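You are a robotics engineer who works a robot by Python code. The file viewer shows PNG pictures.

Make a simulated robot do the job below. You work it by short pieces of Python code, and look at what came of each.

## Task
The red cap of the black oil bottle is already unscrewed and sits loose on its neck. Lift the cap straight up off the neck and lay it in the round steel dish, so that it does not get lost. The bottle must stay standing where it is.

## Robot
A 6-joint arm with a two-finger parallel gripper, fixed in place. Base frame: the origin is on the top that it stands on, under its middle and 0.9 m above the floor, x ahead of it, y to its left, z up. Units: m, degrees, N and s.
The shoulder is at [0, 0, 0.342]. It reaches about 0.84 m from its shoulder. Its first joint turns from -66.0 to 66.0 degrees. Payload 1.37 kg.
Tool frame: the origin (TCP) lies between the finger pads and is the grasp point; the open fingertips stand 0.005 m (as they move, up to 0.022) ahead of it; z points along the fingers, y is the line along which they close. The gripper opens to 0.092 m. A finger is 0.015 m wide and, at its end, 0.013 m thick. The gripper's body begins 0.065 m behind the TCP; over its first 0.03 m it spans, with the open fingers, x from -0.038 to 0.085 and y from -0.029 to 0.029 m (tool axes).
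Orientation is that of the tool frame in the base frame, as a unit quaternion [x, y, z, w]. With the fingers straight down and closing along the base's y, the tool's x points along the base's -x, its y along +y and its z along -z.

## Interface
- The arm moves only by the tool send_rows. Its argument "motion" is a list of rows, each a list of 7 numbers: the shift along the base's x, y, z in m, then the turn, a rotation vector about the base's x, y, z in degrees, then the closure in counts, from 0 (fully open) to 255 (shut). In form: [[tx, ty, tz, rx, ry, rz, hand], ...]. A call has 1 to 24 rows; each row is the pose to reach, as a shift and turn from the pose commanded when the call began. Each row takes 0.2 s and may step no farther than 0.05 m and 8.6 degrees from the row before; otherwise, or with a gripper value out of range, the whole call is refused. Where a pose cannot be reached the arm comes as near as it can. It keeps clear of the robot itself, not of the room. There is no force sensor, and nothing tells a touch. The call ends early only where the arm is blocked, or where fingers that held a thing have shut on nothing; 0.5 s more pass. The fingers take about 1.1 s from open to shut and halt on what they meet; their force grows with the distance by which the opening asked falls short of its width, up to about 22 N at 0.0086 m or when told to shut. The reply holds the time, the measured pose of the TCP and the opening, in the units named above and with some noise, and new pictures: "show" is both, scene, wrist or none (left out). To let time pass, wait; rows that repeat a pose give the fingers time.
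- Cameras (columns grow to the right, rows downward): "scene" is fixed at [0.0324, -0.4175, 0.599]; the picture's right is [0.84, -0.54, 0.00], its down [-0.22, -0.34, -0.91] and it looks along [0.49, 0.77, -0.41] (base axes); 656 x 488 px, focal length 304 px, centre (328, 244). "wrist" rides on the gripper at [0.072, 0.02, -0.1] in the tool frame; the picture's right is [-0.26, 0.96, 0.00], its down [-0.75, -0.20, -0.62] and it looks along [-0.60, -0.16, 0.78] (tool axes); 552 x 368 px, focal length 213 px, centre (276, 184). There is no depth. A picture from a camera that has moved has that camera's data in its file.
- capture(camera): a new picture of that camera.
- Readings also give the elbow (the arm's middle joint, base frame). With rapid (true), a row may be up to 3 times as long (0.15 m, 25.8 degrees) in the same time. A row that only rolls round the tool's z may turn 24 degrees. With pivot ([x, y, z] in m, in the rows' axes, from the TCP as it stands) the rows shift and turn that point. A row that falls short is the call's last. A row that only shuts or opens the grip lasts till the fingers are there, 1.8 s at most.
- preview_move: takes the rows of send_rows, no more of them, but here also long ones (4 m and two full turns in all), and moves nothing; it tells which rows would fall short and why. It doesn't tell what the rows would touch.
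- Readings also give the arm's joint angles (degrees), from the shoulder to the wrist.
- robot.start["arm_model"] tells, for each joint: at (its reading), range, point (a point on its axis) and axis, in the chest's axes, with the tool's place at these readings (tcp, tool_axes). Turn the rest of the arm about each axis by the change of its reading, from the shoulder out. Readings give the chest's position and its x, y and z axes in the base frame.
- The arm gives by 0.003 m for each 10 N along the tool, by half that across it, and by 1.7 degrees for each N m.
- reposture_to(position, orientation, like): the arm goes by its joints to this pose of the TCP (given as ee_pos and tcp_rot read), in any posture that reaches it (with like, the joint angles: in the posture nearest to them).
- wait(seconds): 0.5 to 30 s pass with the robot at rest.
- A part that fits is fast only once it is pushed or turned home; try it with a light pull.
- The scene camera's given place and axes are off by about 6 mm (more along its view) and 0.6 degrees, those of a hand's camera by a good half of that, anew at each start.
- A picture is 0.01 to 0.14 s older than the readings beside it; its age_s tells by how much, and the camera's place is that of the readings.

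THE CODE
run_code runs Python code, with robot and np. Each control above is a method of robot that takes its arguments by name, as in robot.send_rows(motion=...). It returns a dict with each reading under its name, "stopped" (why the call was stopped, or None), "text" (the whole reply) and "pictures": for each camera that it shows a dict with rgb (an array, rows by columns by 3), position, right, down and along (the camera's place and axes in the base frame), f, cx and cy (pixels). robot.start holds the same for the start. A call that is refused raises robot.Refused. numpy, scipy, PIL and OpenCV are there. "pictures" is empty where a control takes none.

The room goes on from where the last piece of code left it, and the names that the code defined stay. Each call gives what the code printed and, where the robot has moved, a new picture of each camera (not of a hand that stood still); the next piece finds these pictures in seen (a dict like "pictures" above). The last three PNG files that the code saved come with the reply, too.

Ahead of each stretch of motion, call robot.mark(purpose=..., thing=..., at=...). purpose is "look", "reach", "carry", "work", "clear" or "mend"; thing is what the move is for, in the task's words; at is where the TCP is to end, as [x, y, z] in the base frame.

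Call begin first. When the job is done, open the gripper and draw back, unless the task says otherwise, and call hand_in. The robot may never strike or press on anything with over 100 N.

Request:
begin()

```text
The code runs in /workdir/runs/start0.
clock: 0.0
ee_pos: [0.4366, 0.0546, 0.4451]
tcp_rot: [0.0, 1.0, 0.001, 0.0]
gripper_width: 0.0919
joint angles: [-7.1, 21.1, 0.0, 80.5, 0.0, 78.4, 7.1]
elbow: [0.1536, 0.0186, 0.6645]
chest position: [0.0002, 0.0005, 0.3416]
chest axes: [[1.0, 0.0, 0.0], [0.0, 1.0, 0.0], [0.0, 0.0, 1.0]]
at 0 s; pictures: scene, wrist
```

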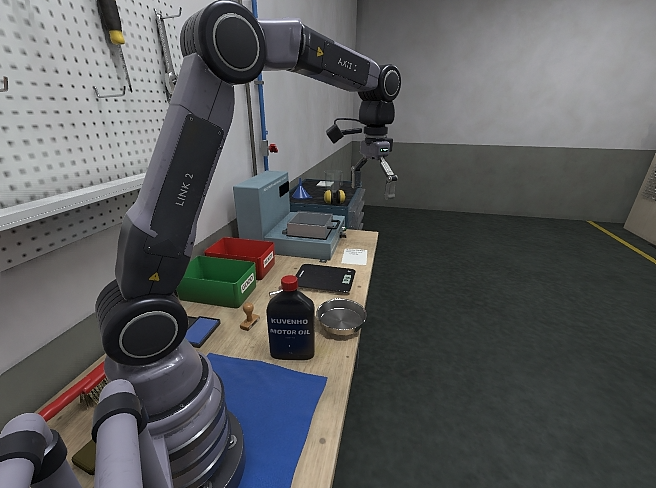

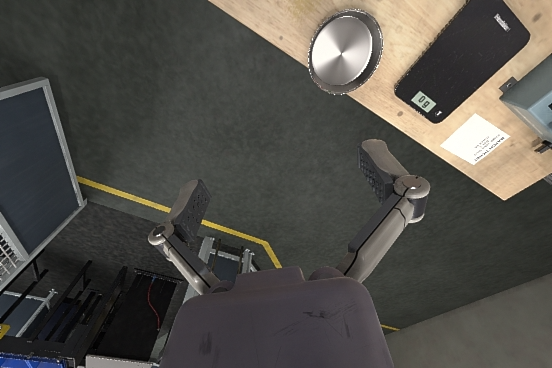

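```python
from PIL import Image
s=robot.start
print({k:v for k,v in s.items() if k not in('pictures',)})
for n,p in s['pictures'].items():
    print(n,{k:v for k,v in p.items() if k!='rgb'})
sc=s['pictures']['scene']; wr=s['pictures']['wrist']
Image.fromarray(sc['rgb']).crop((240,250,400,380)).resize((1280,1040),Image.BICUBIC).save('a.png')
Image.fromarray(wr['rgb']).resize((1380,920),Image.BICUBIC).save('b.png')
```

```text
{'stopped': None, 'text': 'clock: 0.0\nee_pos: [0.4366, 0.0546, 0.4451]\ntcp_rot: [0.0, 1.0, 0.001, 0.0]\ngripper_width: 0.0919\njoint angles: [-7.1, 21.1, 0.0, 80.5, 0.0, 78.4, 7.1]\nelbow: [0.1536, 0.0186, 0.6645]\nchest position: [0.0002, 0.0005, 0.3416]\nchest axes: [[1.0, 0.0, 0.0], [0.0, 1.0, 0.0], [0.0, 0.0, 1.0]]', 'clock': 0.0, 'ee_pos': [0.4366, 0.0546, 0.4451], 'tcp_rot': [0.0, 1.0, 0.001, 0.0], 'gripper_width': 0.0919, 'joint angles': [-7.1, 21.1, 0.0, 80.5, 0.0, 78.4, 7.1], 'elbow': [0.1536, 0.0186, 0.6645], 'chest position': [0.0002, 0.0005, 0.3416], 'chest axes': [[1.0, 0.0, 0.0], [0.0, 1.0, 0.0], [0.0, 0.0, 1.0]], 'arm_model': {'at': [-7.06, 21.06, 0.0, 80.5, -0.04, 78.38, 7.11], 'range': [[-64.0, 64.0], [-84.0, 118.0], [0.0, 0.0], [2.0, 147.0], [-164.0, 164.0], [-115.0, 115.0], [-172.0, 172.0]], 'point': [[0.0, 0.0, -0.122], [0.0, 0.0, 0.0], [0.0383, 0.0047, 0.1004], [0.156, 0.0193, 0.3235], [0.2497, 0.0309, 0.3353], [0.4359, 0.054, 0.2969], [0.436, 0.0539, 0.2289]], 'axis': [[0.0, 0.0, -1.0], [-0.1229, 0.9924, 0.0], [0.0, 0.0, 0.0], [-0.1229, 0.9924, 0.0], [0.9723, 0.1204, -0.2004], [-0.123, 0.9924, -0.0006], [0.001, -0.0005, -1.0]], 'slides': [False, False, False, False, False, False, False], 'tcp': [0.4361, 0.0539, 0.1029], 'tool_axes': [[-1.0, 0.0007, -0.001], [0.0007, 1.0, -0.0005], [0.001, -0.0005, -1.0]]}}
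scene {'position': array([ 0.0324, -0.4175,  0.599 ]), 'right': array([ 0.8443, -0.5358,  0.    ]), 'down': array([-0.2171, -0.3421, -0.9142]), 'along': array([ 0.4899,  0.7719, -0.4052]), 'f': 304.5, 'cx': 328.0, 'cy': 244.0, 'age_s': 0.02}
wrist {'position': array([0.3635, 0.0741, 0.5435]), 'right': array([ 2.632e-01,  9.648e-01, -1.000e-04]), 'down': array([ 0.7512, -0.205 ,  0.6274]), 'along': array([ 0.6053, -0.1653, -0.7787]), 'f': 213.1, 'cx': 276.0, 'cy': 184.0, 'age_s': 0.045}
at 0 s; pictures: a.png, b.png
```

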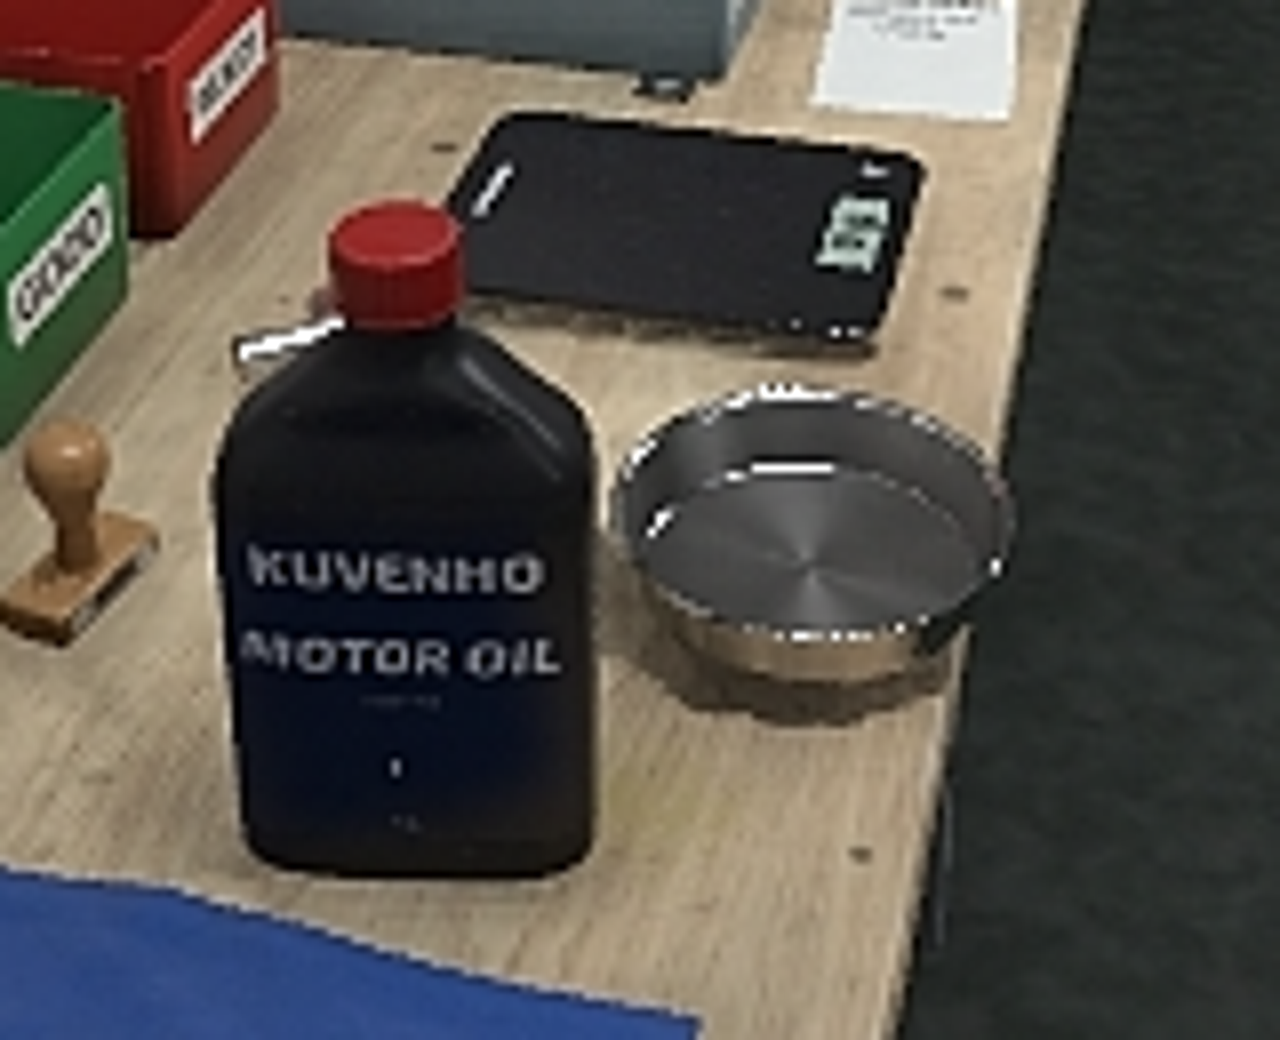

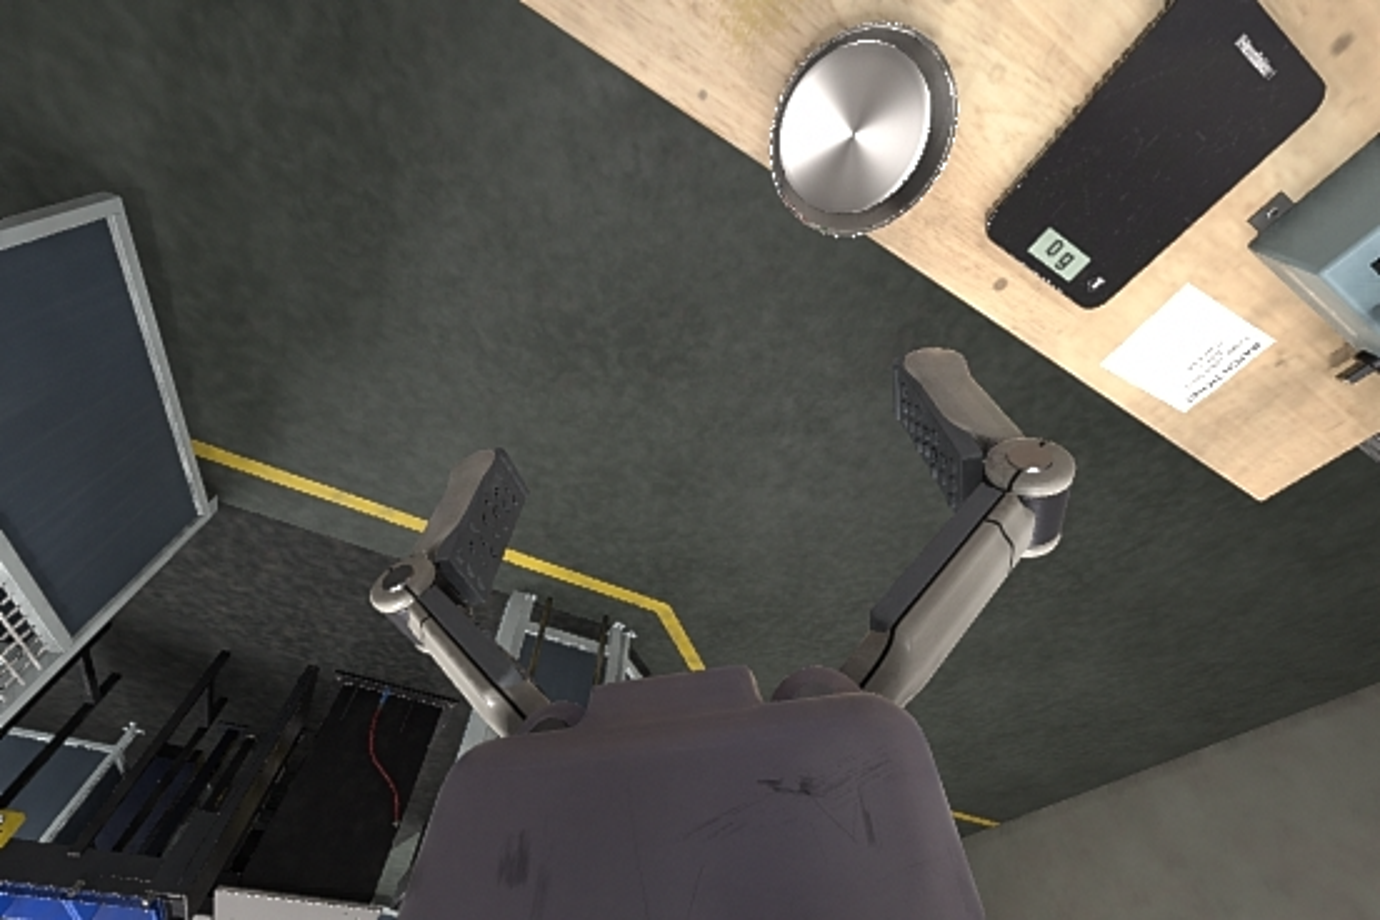

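```python
def ray(p,u,v):
    d=p['along']+p['right']*(u-p['cx'])/p['f']+p['down']*(v-p['cy'])/p['f']
    return np.array(p['position']),d/np.linalg.norm(d)
def onz(p,u,v,z):
    o,d=ray(p,u,v); return o+d*(z-o[2])/d[2]
def tri(*rs):
    A=np.zeros((3,3));b=np.zeros(3)
    for o,d in rs:
        M=np.eye(3)-np.outer(d,d);A+=M;b+=M@o
    x=np.linalg.solve(A,b)
    return x,[np.linalg.norm(np.cross(x-o,d)) for o,d in rs]
def proj(p,X):
    r=np.array(X)-p['position'];z=r@p['along']
    return np.stack([p['cx']+p['f']*(r@p['right'])/z,p['cy']+p['f']*(r@p['down'])/z],-1)
S=lambda x,y:(240+x/8,250+y/8)
W=lambda x,y:(x/2.5,y/2.5)
print('dish',tri(ray(sc,*S(808,570)),ray(wr,*W(853,135))))
print('knot',tri(ray(sc,*S(955,292)),ray(wr,*W(1000,284))))
print('knot',tri(ray(sc,*S(861,854)),ray(wr,*W(702,95))))
print('corner',tri(ray(sc,378.5,231.5),ray(wr,*W(1261,500))))
for q in [(260,865),(420,878),(580,865)]: print(q,onz(sc,*S(*q),0))
for z in [.14,.16,.18,.2,.22]: print(z,onz(sc,*S(396,232),z))
for q in [(612,520),(1015,520),(810,388),(820,636)]: print(q,onz(sc,*S(*q),.03))
```

```text
dish (array([0.46653843, 0.19117642, 0.01286202]), [np.float64(0.0011037629800530794), np.float64(0.0011037629800530694)])
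knot (array([0.64144097, 0.32725155, 0.00572367]), [np.float64(0.00040016686791507757), np.float64(0.0004001668679151012)])
knot (array([0.40615932, 0.07315157, 0.00098743]), [np.float64(0.0008203191667804372), np.float64(0.0008203191667804453)])
corner (array([1.04840175, 0.69232696, 0.01345557]), [np.float64(0.0009104415540911809), np.float64(0.0009104415540912081)])
(260, 865) [0.23636451 0.17629645 0.        ]
(420, 878) [0.27825065 0.14298957 0.        ]
(580, 865) [0.32520054 0.11992034 0.        ]
0.14 [0.35459868 0.3023948  0.14      ]
0.16 [0.34055952 0.27102684 0.16      ]
0.18 [0.32652036 0.23965887 0.18      ]
0.2 [0.3124812  0.20829091 0.2       ]
0.22 [0.29844205 0.17692294 0.22      ]
(612, 520) [0.40727078 0.23800077 0.03      ]
(1015, 520) [0.53579742 0.15643667 0.03      ]
(810, 388) [0.52033168 0.27006662 0.03      ]
(820, 636) [0.4357015  0.14155515 0.03      ]
at 0 s; pictures: none, as the robot has not moved
```

```python
cmd=np.array([0.4366,0.0546,0.4451])
def ease(n):
    t=np.arange(1,n+1)/n
    return t*t*(3-2*t)
def line(d,n,h0,h1=None,rot=(0,0,0)):
    h1=h0 if h1 is None else h1
    return [[*(np.array(d)*e).tolist(),*(np.array(rot)*e).tolist(),float(round(h0+(h1-h0)*e))] for e in ease(n)]
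tgt=np.array([0.297,0.173,0.295])
rows=line(tgt-cmd,9,0)
print(robot.preview_move(motion=rows)['text'])
robot.mark(purpose='reach',thing='red cap of the oil bottle',at=[0.297,0.173,0.222])
r=robot.send_rows(motion=rows,show='both'); print(r['text']); cmd=tgt
r1=r
```

```text
every row is in reach
clock: 2.3
ee_pos: [0.2959, 0.1718, 0.2952]
tcp_rot: [0.0, 1.0, 0.0, -0.001]
gripper_width: 0.0919
joint angles: [-30.2, 16.4, 0.0, 121.5, -0.1, 42.1, 30.4]
elbow: [0.112, 0.0637, 0.678]
joints allow a turn about the tool's z of: [140.0, -200.0]
chest position: [0.0002, 0.0005, 0.3416]
chest axes: [[1.0, 0.0, 0.0], [0.0, 1.0, 0.0], [0.0, 0.0, 1.0]]
at 2 s; pictures: scene, wrist
```

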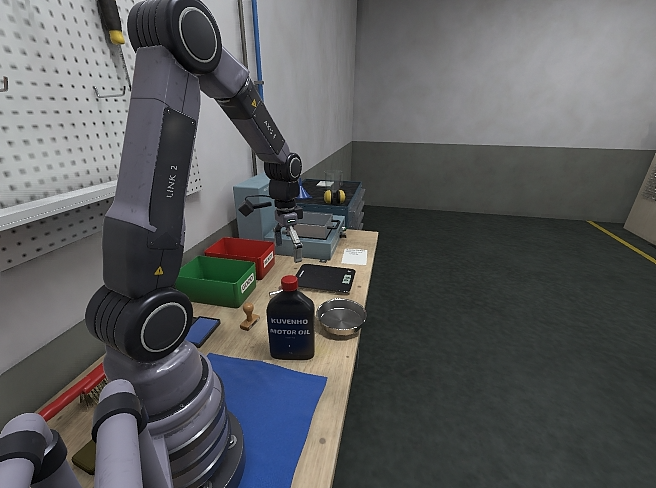

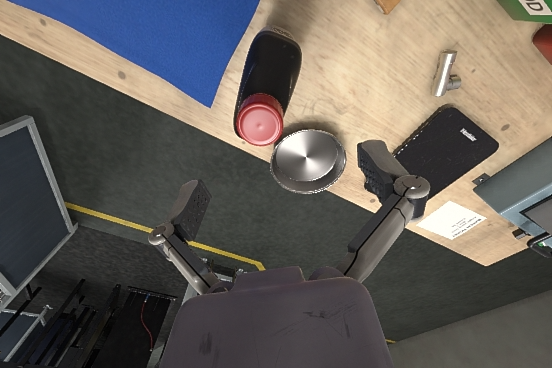

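```python
s1=seen['scene'];w1=seen['wrist']
print({k:v for k,v in w1.items() if k!='rgb'})
Image.fromarray(w1['rgb']).crop((220,60,360,200)).resize((1120,1120),Image.BICUBIC).save('a.png')
Image.fromarray(s1['rgb']).crop((250,200,330,320)).resize((800,1200),Image.BICUBIC).save('b.png')
```

```text
{'position': array([0.2248, 0.1923, 0.3938]), 'right': array([ 2.619e-01,  9.652e-01, -9.000e-04]), 'down': array([ 0.7529, -0.2036,  0.6259]), 'along': array([ 0.6039, -0.1646, -0.78  ]), 'f': 213.1, 'cx': 276.0, 'cy': 184.0, 'age_s': 0.044}
at 2 s; pictures: a.png, b.png
```

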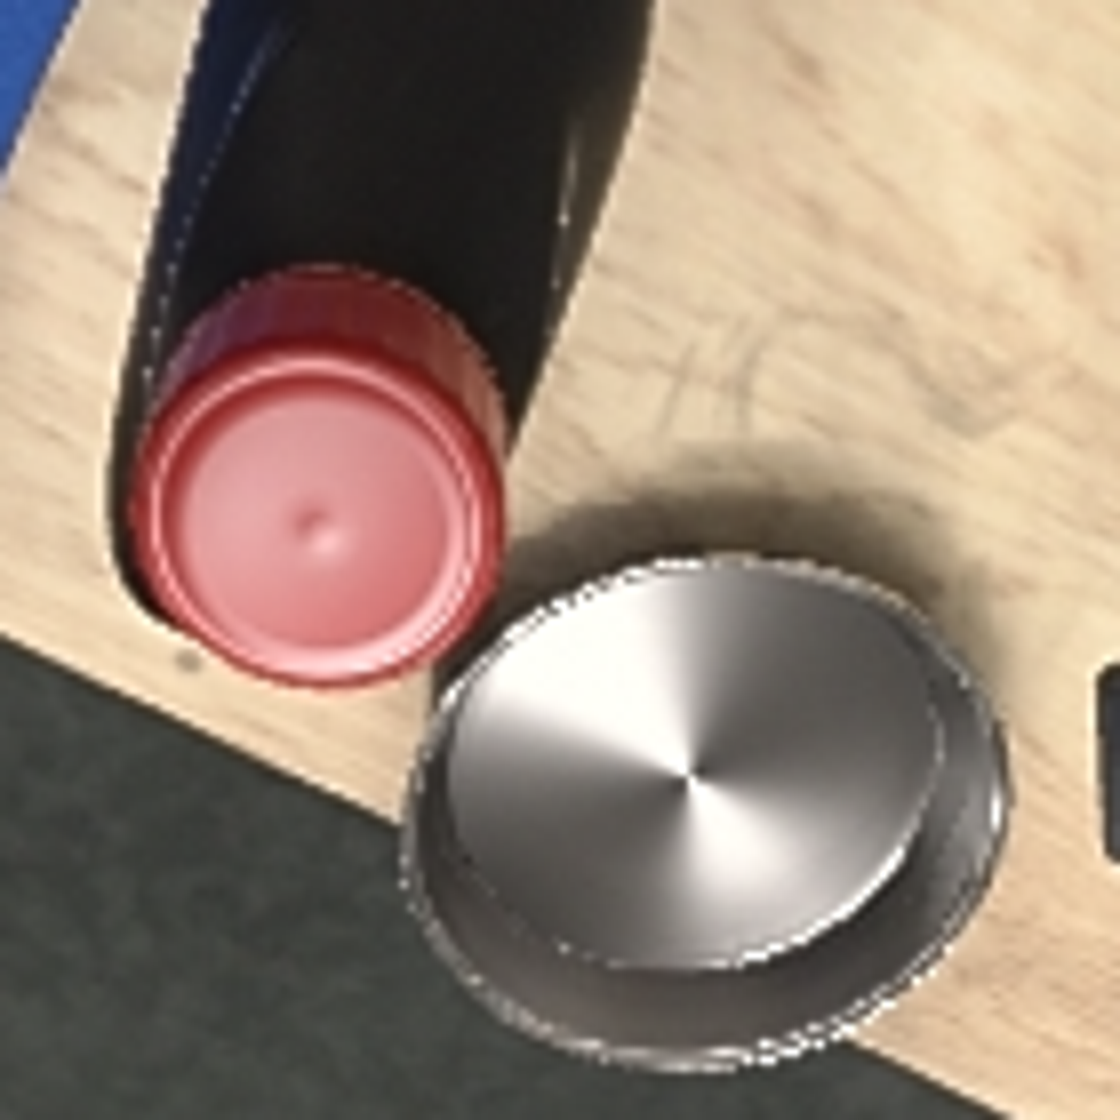

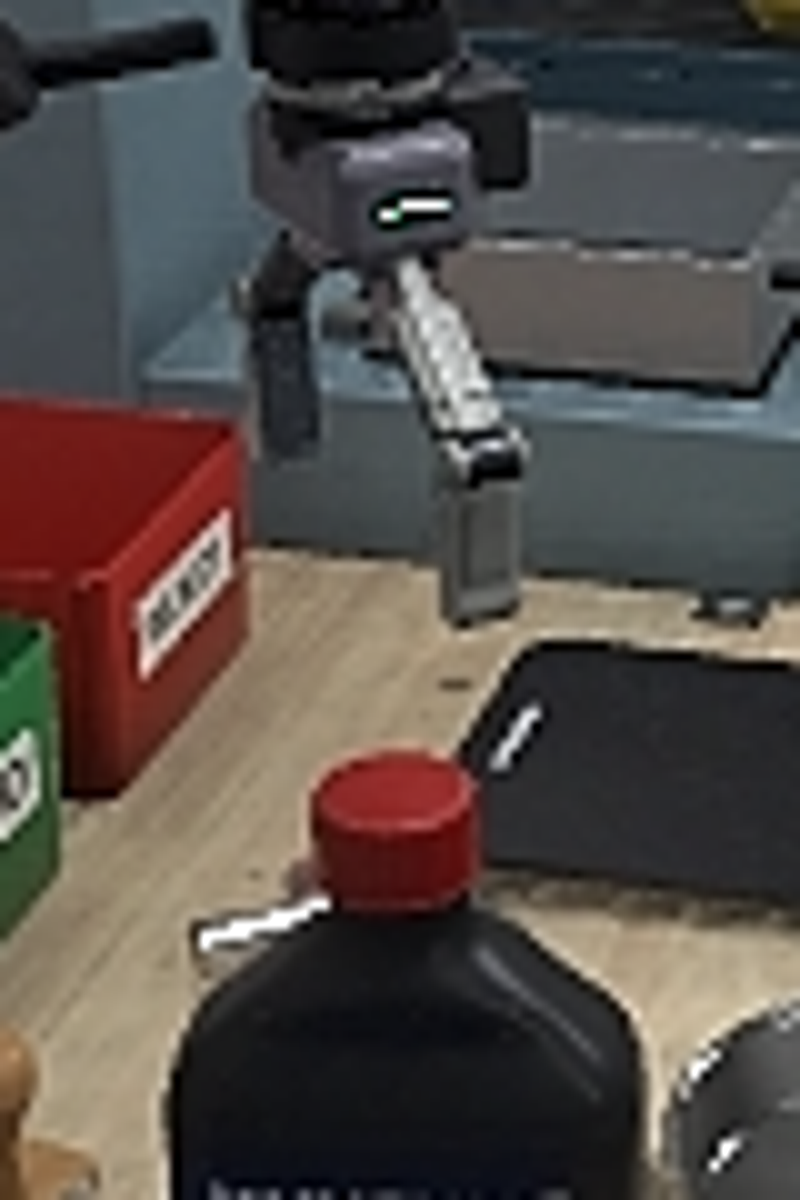

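```python
W1=lambda x,y:(220+x/8,60+y/8)
S1=lambda x,y:(250+x/10,200+y/10)
c,e=tri(ray(s1,*S1(395,790)),ray(w1,*W1(316,527)));print('cap',c,e)
print('dish',tri(ray(wr,*W(853,135)),ray(w1,*W1(690,778))))
print('dish',tri(ray(sc,*S(808,570)),ray(w1,*W1(690,778))))
print('knot',tri(ray(wr,*W(702,95)),ray(w1,*W1(188,660))))
from PIL import ImageDraw
def overlay(p,box,k,curves,fn):
    im=Image.fromarray(p['rgb']).crop(box).resize(((box[2]-box[0])*k,(box[3]-box[1])*k),Image.BICUBIC)
    d=ImageDraw.Draw(im)
    for cv in curves:
        uv=(proj(p,cv)-np.array(box[:2]))*k
        d.line([tuple(x) for x in uv],fill=(0,255,0),width=1)
    im.save(fn)
def circ(c,r):
    a=np.linspace(0,2*np.pi,60)
    return np.array(c)+r*np.stack([np.cos(a),np.sin(a),0*a],1)
ee=np.array(r1['ee_pos'])
def pads(ee,w,ah):
    return [ee+np.array([[-.0075,s*w/2,.02],[-.0075,s*w/2,-ah],[.0075,s*w/2,-ah],[.0075,s*w/2,.02]]) for s in(-1,1)]
cv=[circ(c,.0205),circ(c-[0,0,.024],.0205)]+pads(ee,.092,.005)
overlay(w1,(160,70,420,250),5,cv,'a.png');overlay(s1,(250,200,330,320),10,cv,'b.png')
```

```text
cap [0.29051564 0.16054115 0.23026764] [np.float64(0.0006085174647146279), np.float64(0.0006085174647145778)]
dish (array([0.46785613, 0.19112991, 0.01164583]), [np.float64(0.0003104536501359861), np.float64(0.00031045365013609245)])
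dish (array([0.46603849, 0.1914614 , 0.0134565 ]), [np.float64(0.0007224610290298549), np.float64(0.0007224610290298483)])
knot (array([ 0.40719399,  0.07295923, -0.00076716]), [np.float64(0.00033458091236306456), np.float64(0.00033458091236308787)])
at 2 s; pictures: a.png, b.png
```

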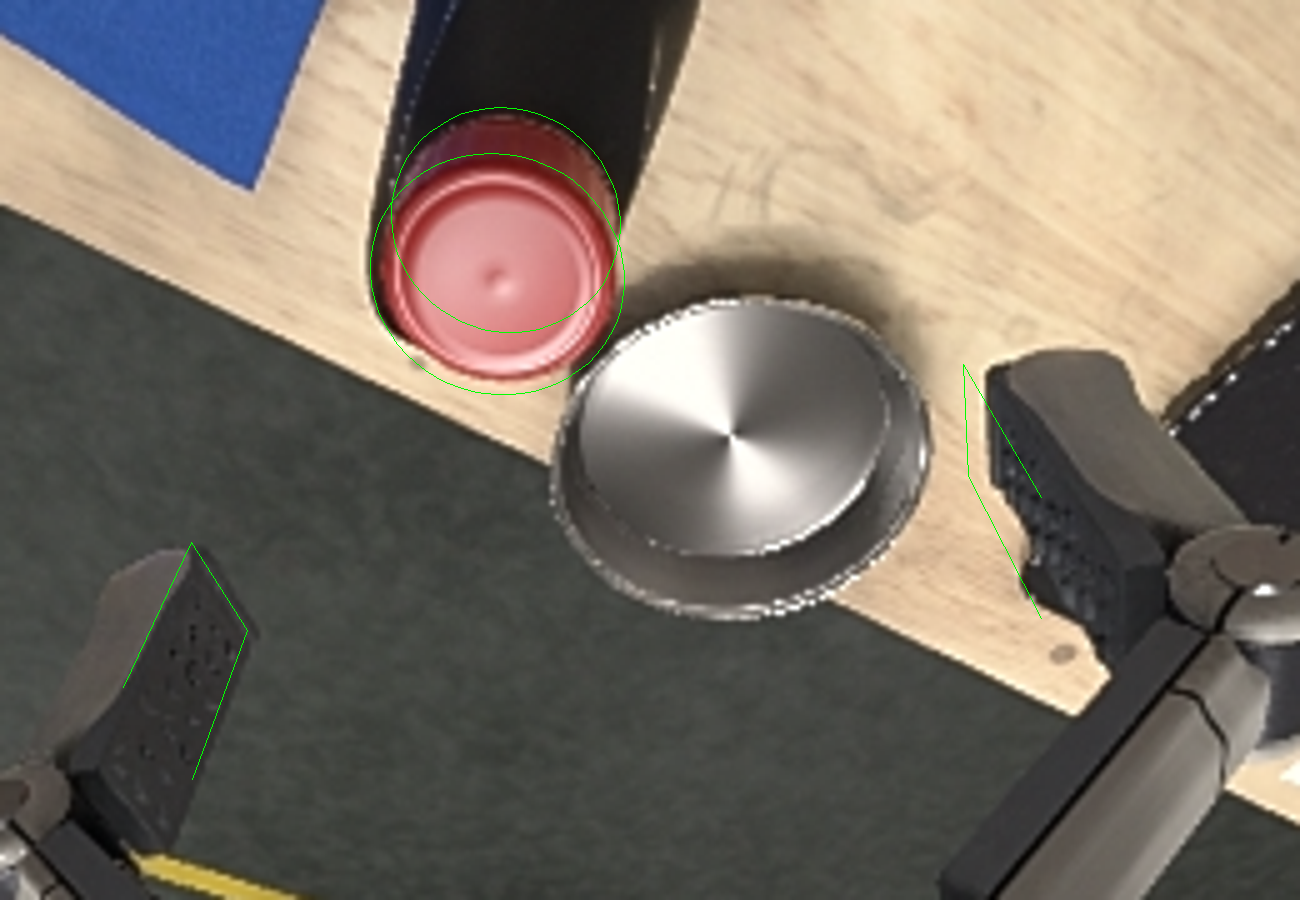

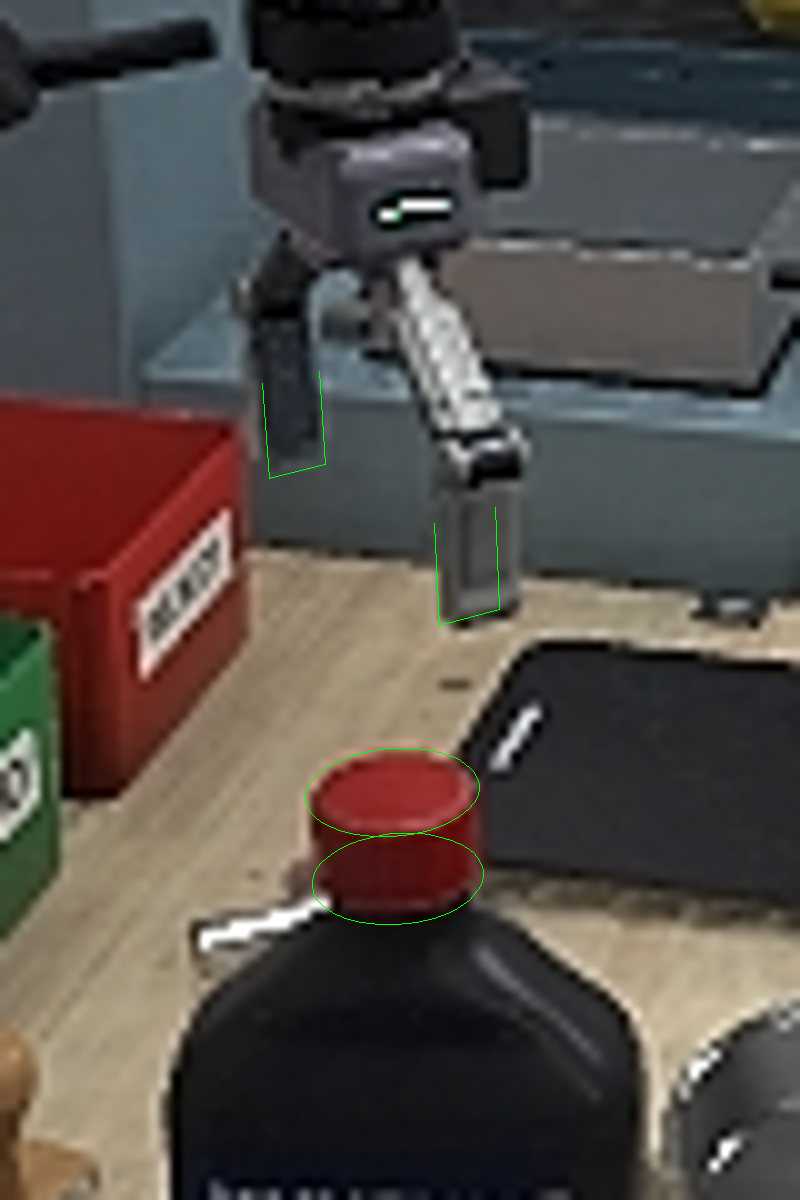

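```python
cmd=np.array([0.2963,0.1722,0.295])
tgt=np.array([0.291,0.1587,0.232])
n=6; rows=[]
for i,e in enumerate(ease(n)):
    t=min(1,(i+1)/4); exy=t*t*(3-2*t)
    d=tgt-cmd
    rows.append([d[0]*exy,d[1]*exy,d[2]*e,0,0,0,round(90*e)])
robot.mark(purpose='reach',thing='red cap of the oil bottle',at=tgt.tolist())
r2=robot.send_rows(motion=[[float(x) for x in q] for q in rows],show='both'); print(r2['text']); cmd=tgt
s2=r2['pictures']['scene'];w2=r2['pictures']['wrist']
overlay(w2,(160,70,420,250),5,[],'a.png');overlay(s2,(250,220,330,320),10,[],'b.png')
```

```text
clock: 3.8
ee_pos: [0.2908, 0.1588, 0.2328]
tcp_rot: [0.0, 1.0, 0.001, -0.001]
gripper_width: 0.0595
joint angles: [-28.6, 23.5, 0.0, 128.0, -0.1, 28.5, 28.7]
elbow: [0.1471, 0.0808, 0.6584]
joints allow a turn about the tool's z of: [140.0, -200.0]
chest position: [0.0002, 0.0005, 0.3416]
chest axes: [[1.0, 0.0, 0.0], [0.0, 1.0, 0.0], [0.0, 0.0, 1.0]]
at 4 s; pictures: scene, wrist, a.png, b.png
```

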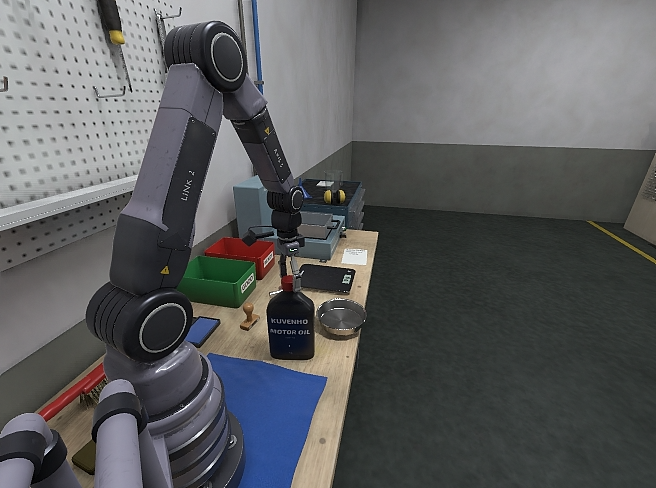

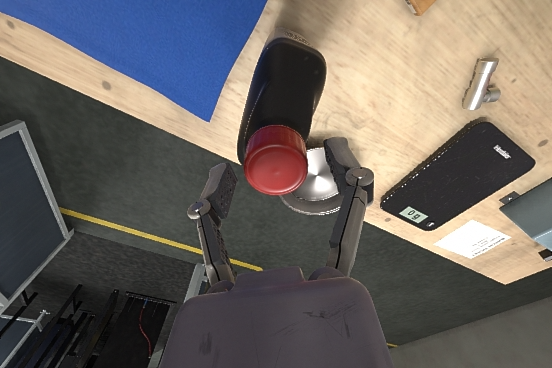

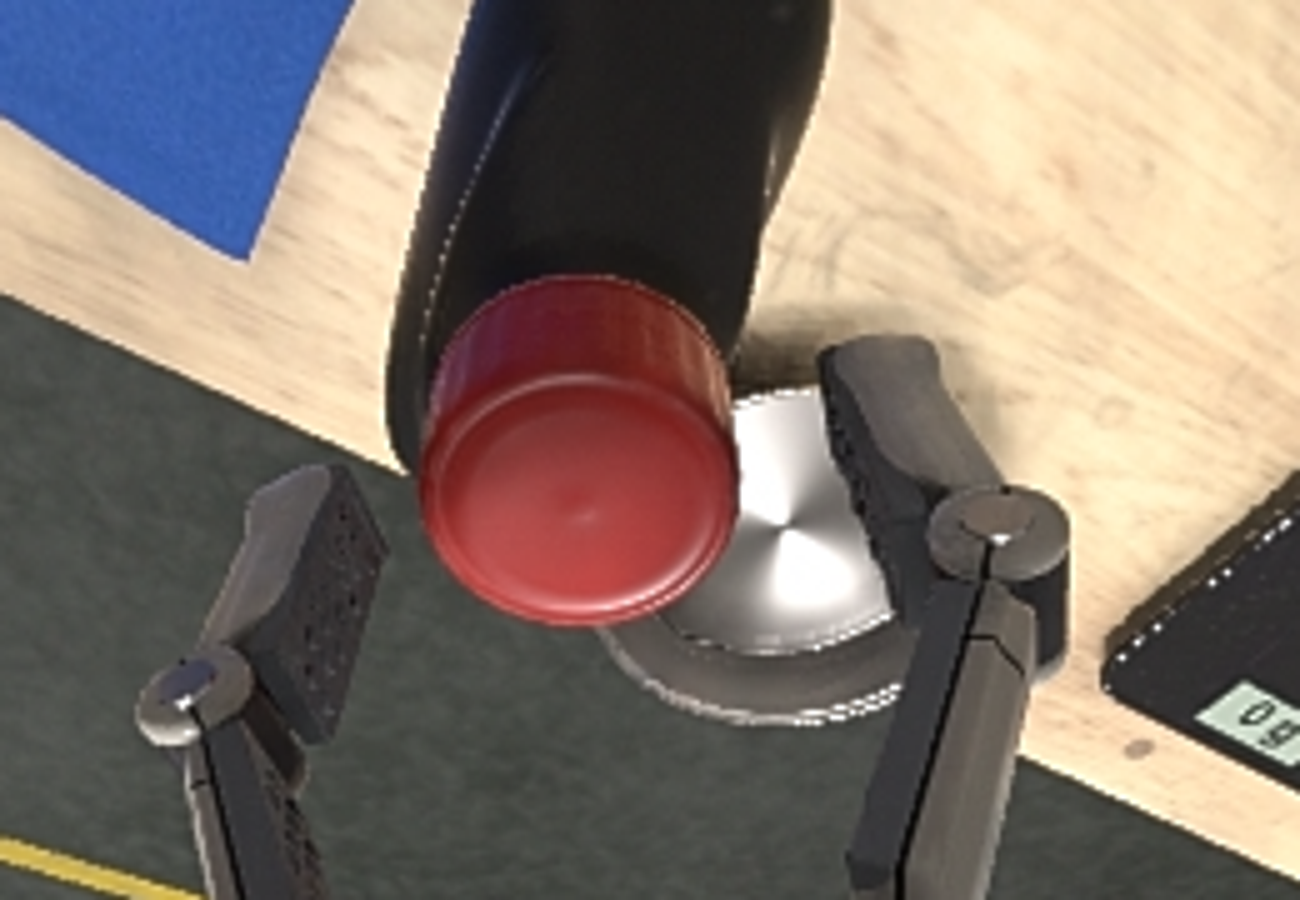

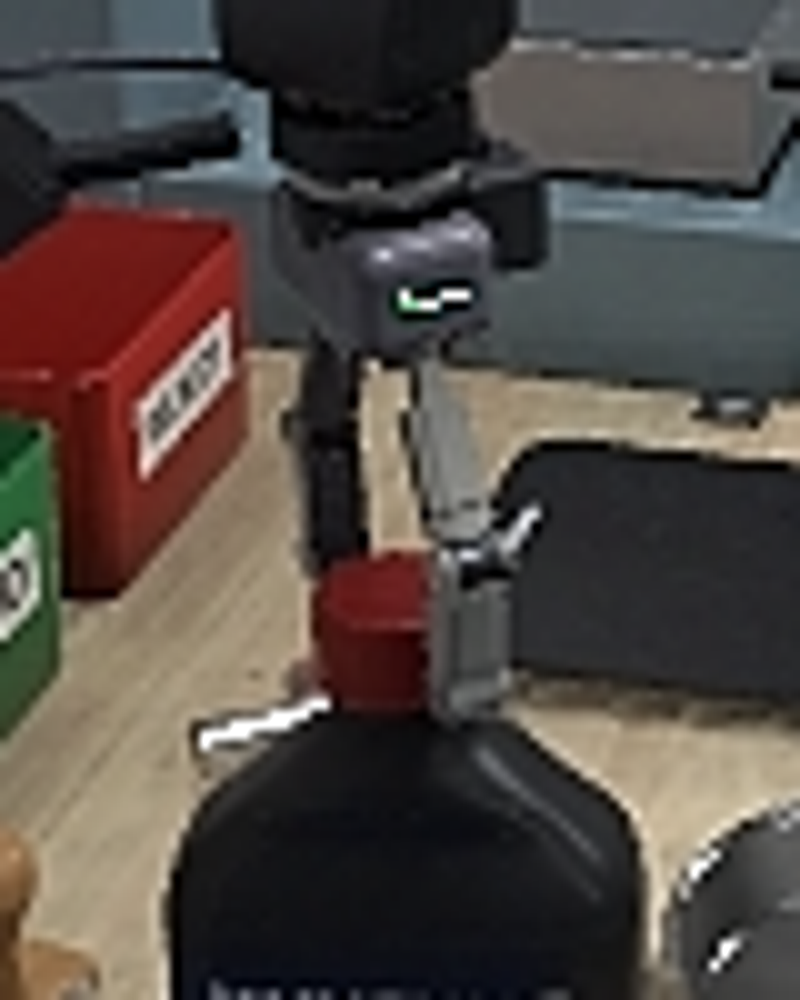

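```python
W2=lambda x,y:(160+x/5,70+y/5)
c2,e=tri(ray(w1,*W1(316,527)),ray(w2,*W2(578,505)));print(c2,e)
print(tri(ray(s1,*S1(395,790)),ray(w2,*W2(578,505))))
print(w2['position'])
for z in(.222,.225,.228,.231): print(z,onz(w2,*W2(578,505),z))
for z in (.213,.216,.219):
    print(z,[onz(w2,*W2(*q),z).round(4) for q in[(338,463),(390,553),(820,350),(828,450)]])
print([onz(w1,*W2(*q),.290).round(4) for q in[(197,545),(260,633),(987,368),(992,480)]])
print('dish',tri(ray(wr,*W(853,135)),ray(w1,*W1(690,778)),ray(w2,*W2(786,528))))
print('knot',tri(ray(wr,*W(1000,284)),ray(w1,*W2(1063,654)),ray(w2,*W2(1139,748))))
# silhouette fit
import cv2
from scipy.optimize import least_squares
def contour(p,box):
    a=p['rgb'].astype(float)
    k=6
    sub=cv2.resize(a[box[1]:box[3],box[0]:box[2]],None,fx=k,fy=k,interpolation=cv2.INTER_CUBIC)
    m=((sub[...,0]-sub[...,1]>18)&(sub[...,0]>1.38*sub[...,1])).astype(np.uint8)
    cs,_=cv2.findContours(m,cv2.RETR_EXTERNAL,cv2.CHAIN_APPROX_NONE)
    cc=max(cs,key=lambda c:cv2.contourArea(cv2.convexHull(c)))
    h=cv2.convexHull(cc)[:,0,:]
    return (h+.5)/k+np.array(box[:2])
obs=[(w1,contour(w1,(230,85,290,150))),(w2,contour(w2,(235,115,315,200)))]
def res(x):
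    out=[]
    for p,pts in obs:
        uv=proj(p,np.vstack([circ(x[:3],x[3]),circ(x[:3]-[0,0,x[4]],x[3])]))
        from scipy.spatial import ConvexHull
        H=ConvexHull(uv).equations
        out+=list((pts@H[:,:2].T+H[:,2]).max(1))
    return np.array(out)
f=least_squares(res,[.291,.16,.227,.019,.021],x_scale=.001);print(f.x,np.std(f.fun))
```

```text
[0.29474883 0.15770199 0.21814579] [np.float64(0.0006252426528909992), np.float64(0.0006252426528909749)]
(array([0.28889797, 0.15914172, 0.2302726 ]), [np.float64(0.0019098825116750087), np.float64(0.001909882511675063)])
[0.219  0.1782 0.3296]
0.222 [0.29221713 0.15779654 0.222     ]
0.225 [0.29017576 0.15836541 0.225     ]
0.228 [0.28813439 0.15893428 0.228     ]
0.231 [0.28609302 0.15950315 0.231     ]
0.213 [array([0.2837, 0.1278, 0.213 ]), array([0.2993, 0.1288, 0.213 ]), array([0.284 , 0.1902, 0.213 ]), array([0.2985, 0.1894, 0.213 ])]
0.216 [array([0.282 , 0.1291, 0.216 ]), array([0.2972, 0.1301, 0.216 ]), array([0.2824, 0.1899, 0.216 ]), array([0.2964, 0.1891, 0.216 ])]
0.219 [array([0.2804, 0.1304, 0.219 ]), array([0.2952, 0.1314, 0.219 ]), array([0.2807, 0.1896, 0.219 ]), array([0.2944, 0.1888, 0.219 ])]
[array([0.2891, 0.1261, 0.29  ]), array([0.3044, 0.1271, 0.29  ]), array([0.2896, 0.2203, 0.29  ]), array([0.3047, 0.2204, 0.29  ])]
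dish (array([0.46808181, 0.19072685, 0.00999875]), [np.float64(0.000473648642185915), np.float64(0.001082604693853), np.float64(0.001409721693583188)])
knot (array([ 0.64581277,  0.32990876, -0.00151972]), [np.float64(0.0006141727821345939), np.float64(0.0015740720911474719), np.float64(0.001897333064672972)])
[0.29456312 0.15789252 0.21791135 0.02144251 0.02230585] 0.8050515402724564
at 4 s; pictures: none, as the robot has not moved
```

```python
cs=[robot.capture(camera='wrist') for _ in range(8)]
P=np.array([q['pictures']['wrist']['position'] for q in cs]);print(P.mean(0),P.std(0))
print([q.get('ee_pos') for q in cs])
w2a=dict(cs[0]['pictures']['wrist'])
for k in('position','right','down','along'): w2a[k]=np.mean([q['pictures']['wrist'][k] for q in cs],0)
w2a['rgb']=np.mean([q['pictures']['wrist']['rgb'] for q in cs],0).astype(np.uint8)
w1a=dict(w2a);w1a['rgb']=w1['rgb'];w1a['position']=w2a['position']+np.array([.0053,.0135,.063])
print(tri(ray(w1a,*W1(316,527)),ray(w2a,*W2(578,505))))
p1=[(130,510),(140,570),(185,637),(250,678),(325,690),(400,678),(465,630),(500,560),(506,490),(502,410),(470,335),(410,283),(330,264),(250,285),(185,340),(155,410)]
p2=[(419,490),(435,550),(490,603),(580,627),(660,607),(720,552),(738,480),(730,385),(700,320),(640,283),(580,275),(510,292),(455,345),(430,420)]
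obs=[(w1a,np.array([W1(*q) for q in p1])),(w2a,np.array([W2(*q) for q in p2]))]
f=least_squares(res,[.291,.16,.227,.019,.021],x_scale=.001);print(f.x,np.std(f.fun))
x=f.x;cv=[circ(x[:3],x[3]),circ(x[:3]-[0,0,x[4]],x[3])]
overlay(w2a,(200,100,360,220),7,cv,'a.png');overlay(s2,(250,220,330,320),10,cv+pads(cmd,.0595,.017),'b.png')
```

```text
[0.219  0.1782 0.3296] [2.77555756e-17 2.77555756e-17 5.55111512e-17]
[None, None, None, None, None, None, None, None]
(array([0.29195379, 0.15825454, 0.22230083]), [np.float64(0.0003940024040994697), np.float64(0.0003940024040994497)])
[0.29185718 0.15860976 0.22223274 0.01986653 0.0228037 ] 0.6024857133502367
at 4 s; pictures: a.png, b.png
```

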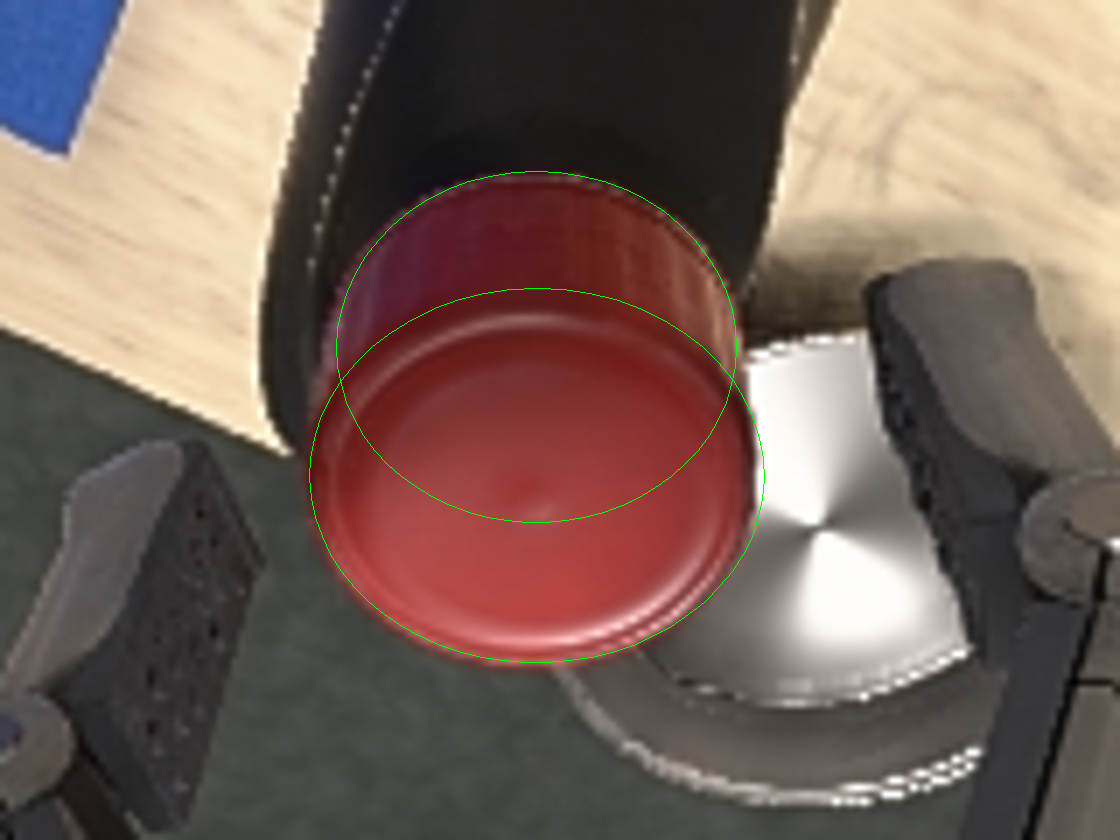

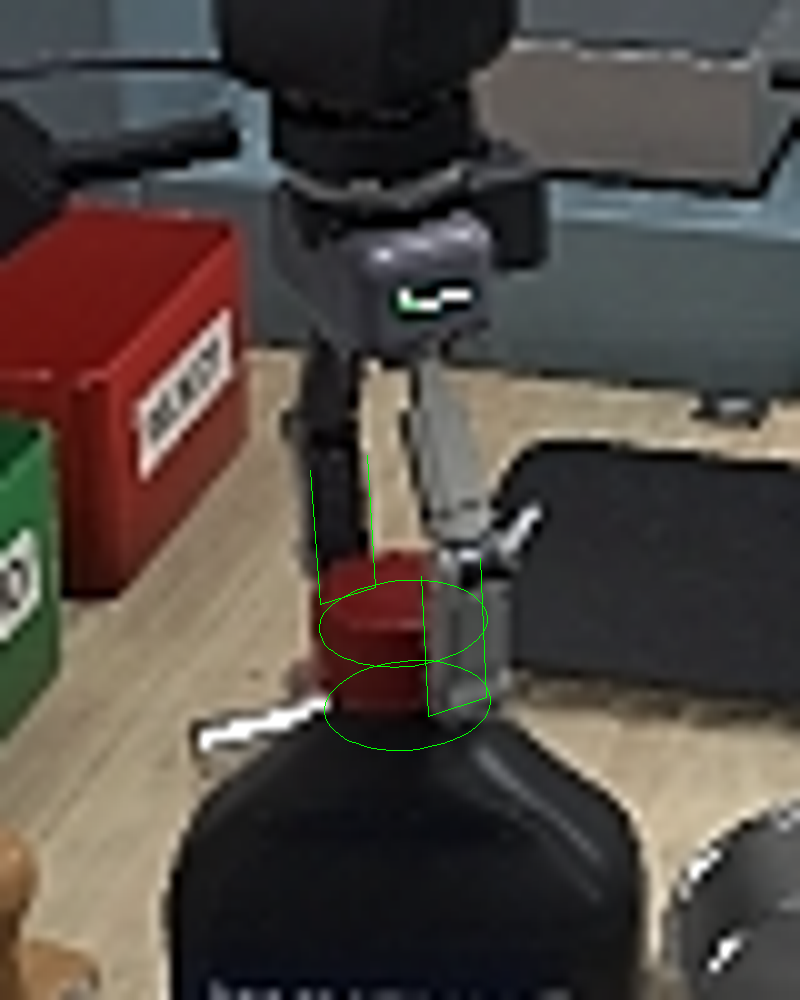

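```python
d=np.array([0.0005,-0.0005,-0.002])
robot.mark(purpose='reach',thing='red cap of the oil bottle',at=(cmd+d).tolist())
r3=robot.send_rows(motion=[[*d.tolist(),0,0,0,120],[*d.tolist(),0,0,0,255]],show='both');print(r3['text']);cmd=cmd+d
s3=r3['pictures']['scene'];w3=r3['pictures']['wrist']
overlay(w3,(160,70,420,250),5,[],'a.png');overlay(s3,(250,220,330,320),10,[],'b.png')
```

```text
clock: 4.7
ee_pos: [0.2917, 0.1586, 0.2298]
tcp_rot: [0.0, 1.0, 0.001, -0.001]
gripper_width: 0.0394
joint angles: [-28.5, 23.7, 0.0, 128.1, 0.0, 28.1, 28.6]
elbow: [0.1512, 0.0821, 0.658]
joints allow a turn about the tool's z of: [140.0, -200.0]
chest position: [0.0002, 0.0005, 0.3416]
chest axes: [[1.0, 0.0, 0.0], [0.0, 1.0, 0.0], [0.0, 0.0, 1.0]]
at 5 s; pictures: scene, wrist, a.png, b.png
```

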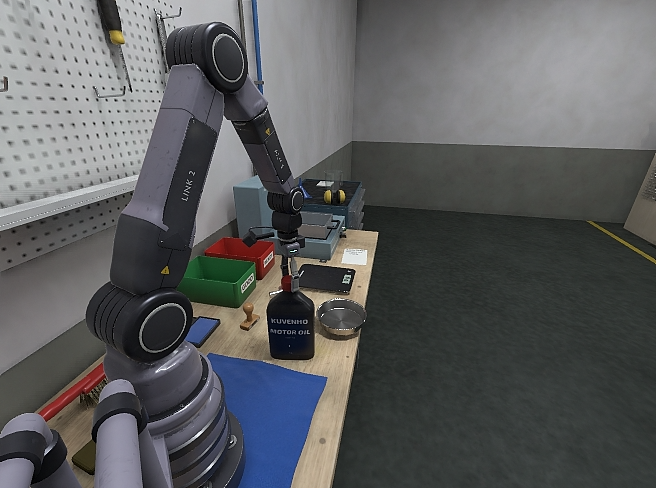

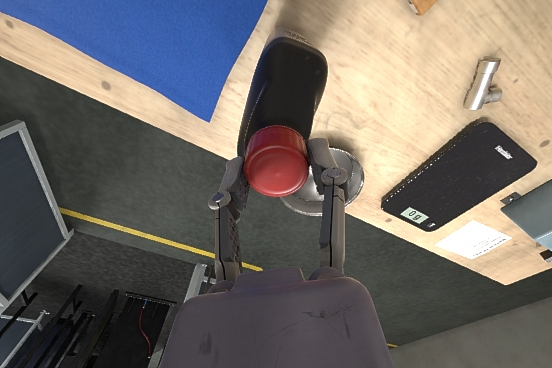

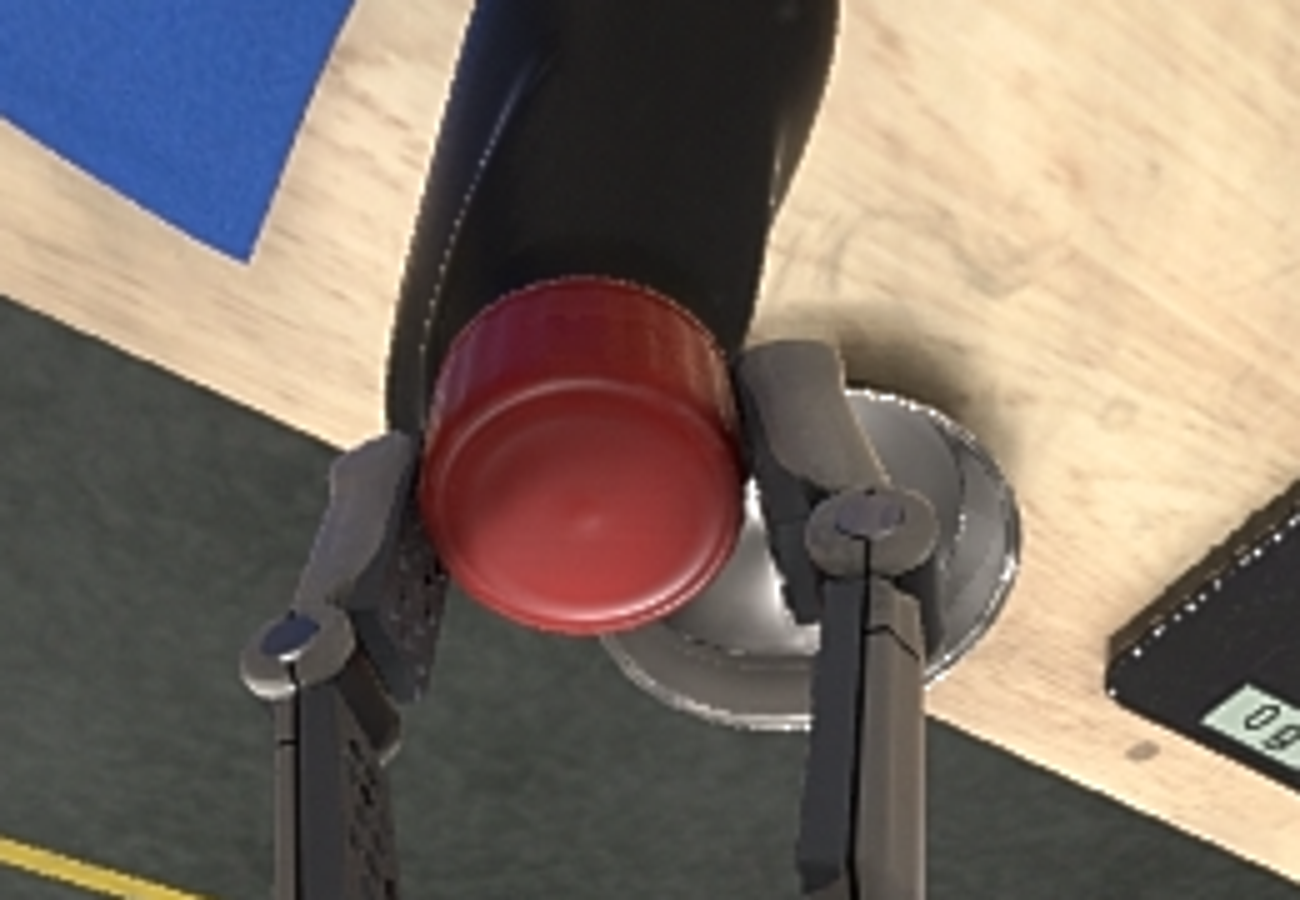

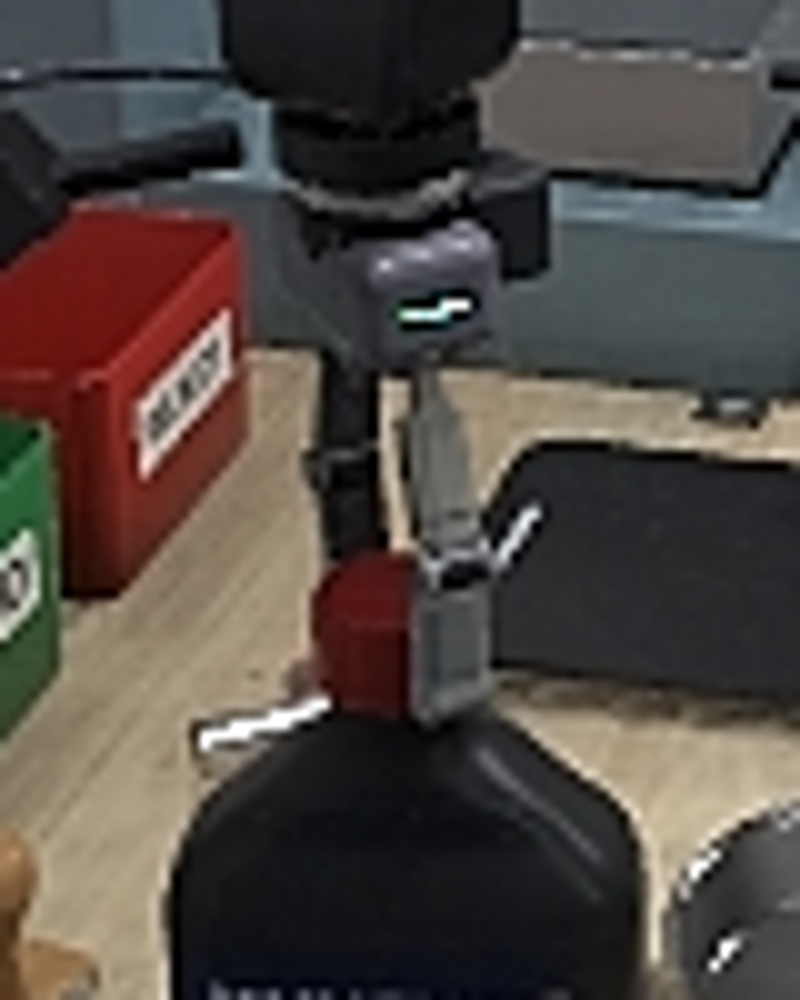

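```python
d=np.array([0,0,0.05])
robot.mark(purpose='carry',thing='red cap, straight up off the neck',at=(cmd+d).tolist())
r4=robot.send_rows(motion=line(d,6,255),show='both');print(r4['text']);cmd=cmd+d
s4=r4['pictures']['scene'];w4=r4['pictures']['wrist']
overlay(w4,(160,70,420,250),5,[],'a.png');overlay(s4,(250,220,330,320),10,[],'b.png')
```

```text
clock: 6.2
ee_pos: [0.2916, 0.1576, 0.2805]
tcp_rot: [0.0, 1.0, 0.001, -0.001]
gripper_width: 0.0394
joint angles: [-28.5, 16.7, 0.0, 124.9, 0.0, 38.4, 28.5]
elbow: [0.1151, 0.0626, 0.6751]
joints allow a turn about the tool's z of: [140.0, -200.0]
chest position: [0.0002, 0.0005, 0.3416]
chest axes: [[1.0, 0.0, 0.0], [0.0, 1.0, 0.0], [0.0, 0.0, 1.0]]
at 6 s; pictures: scene, wrist, a.png, b.png
```

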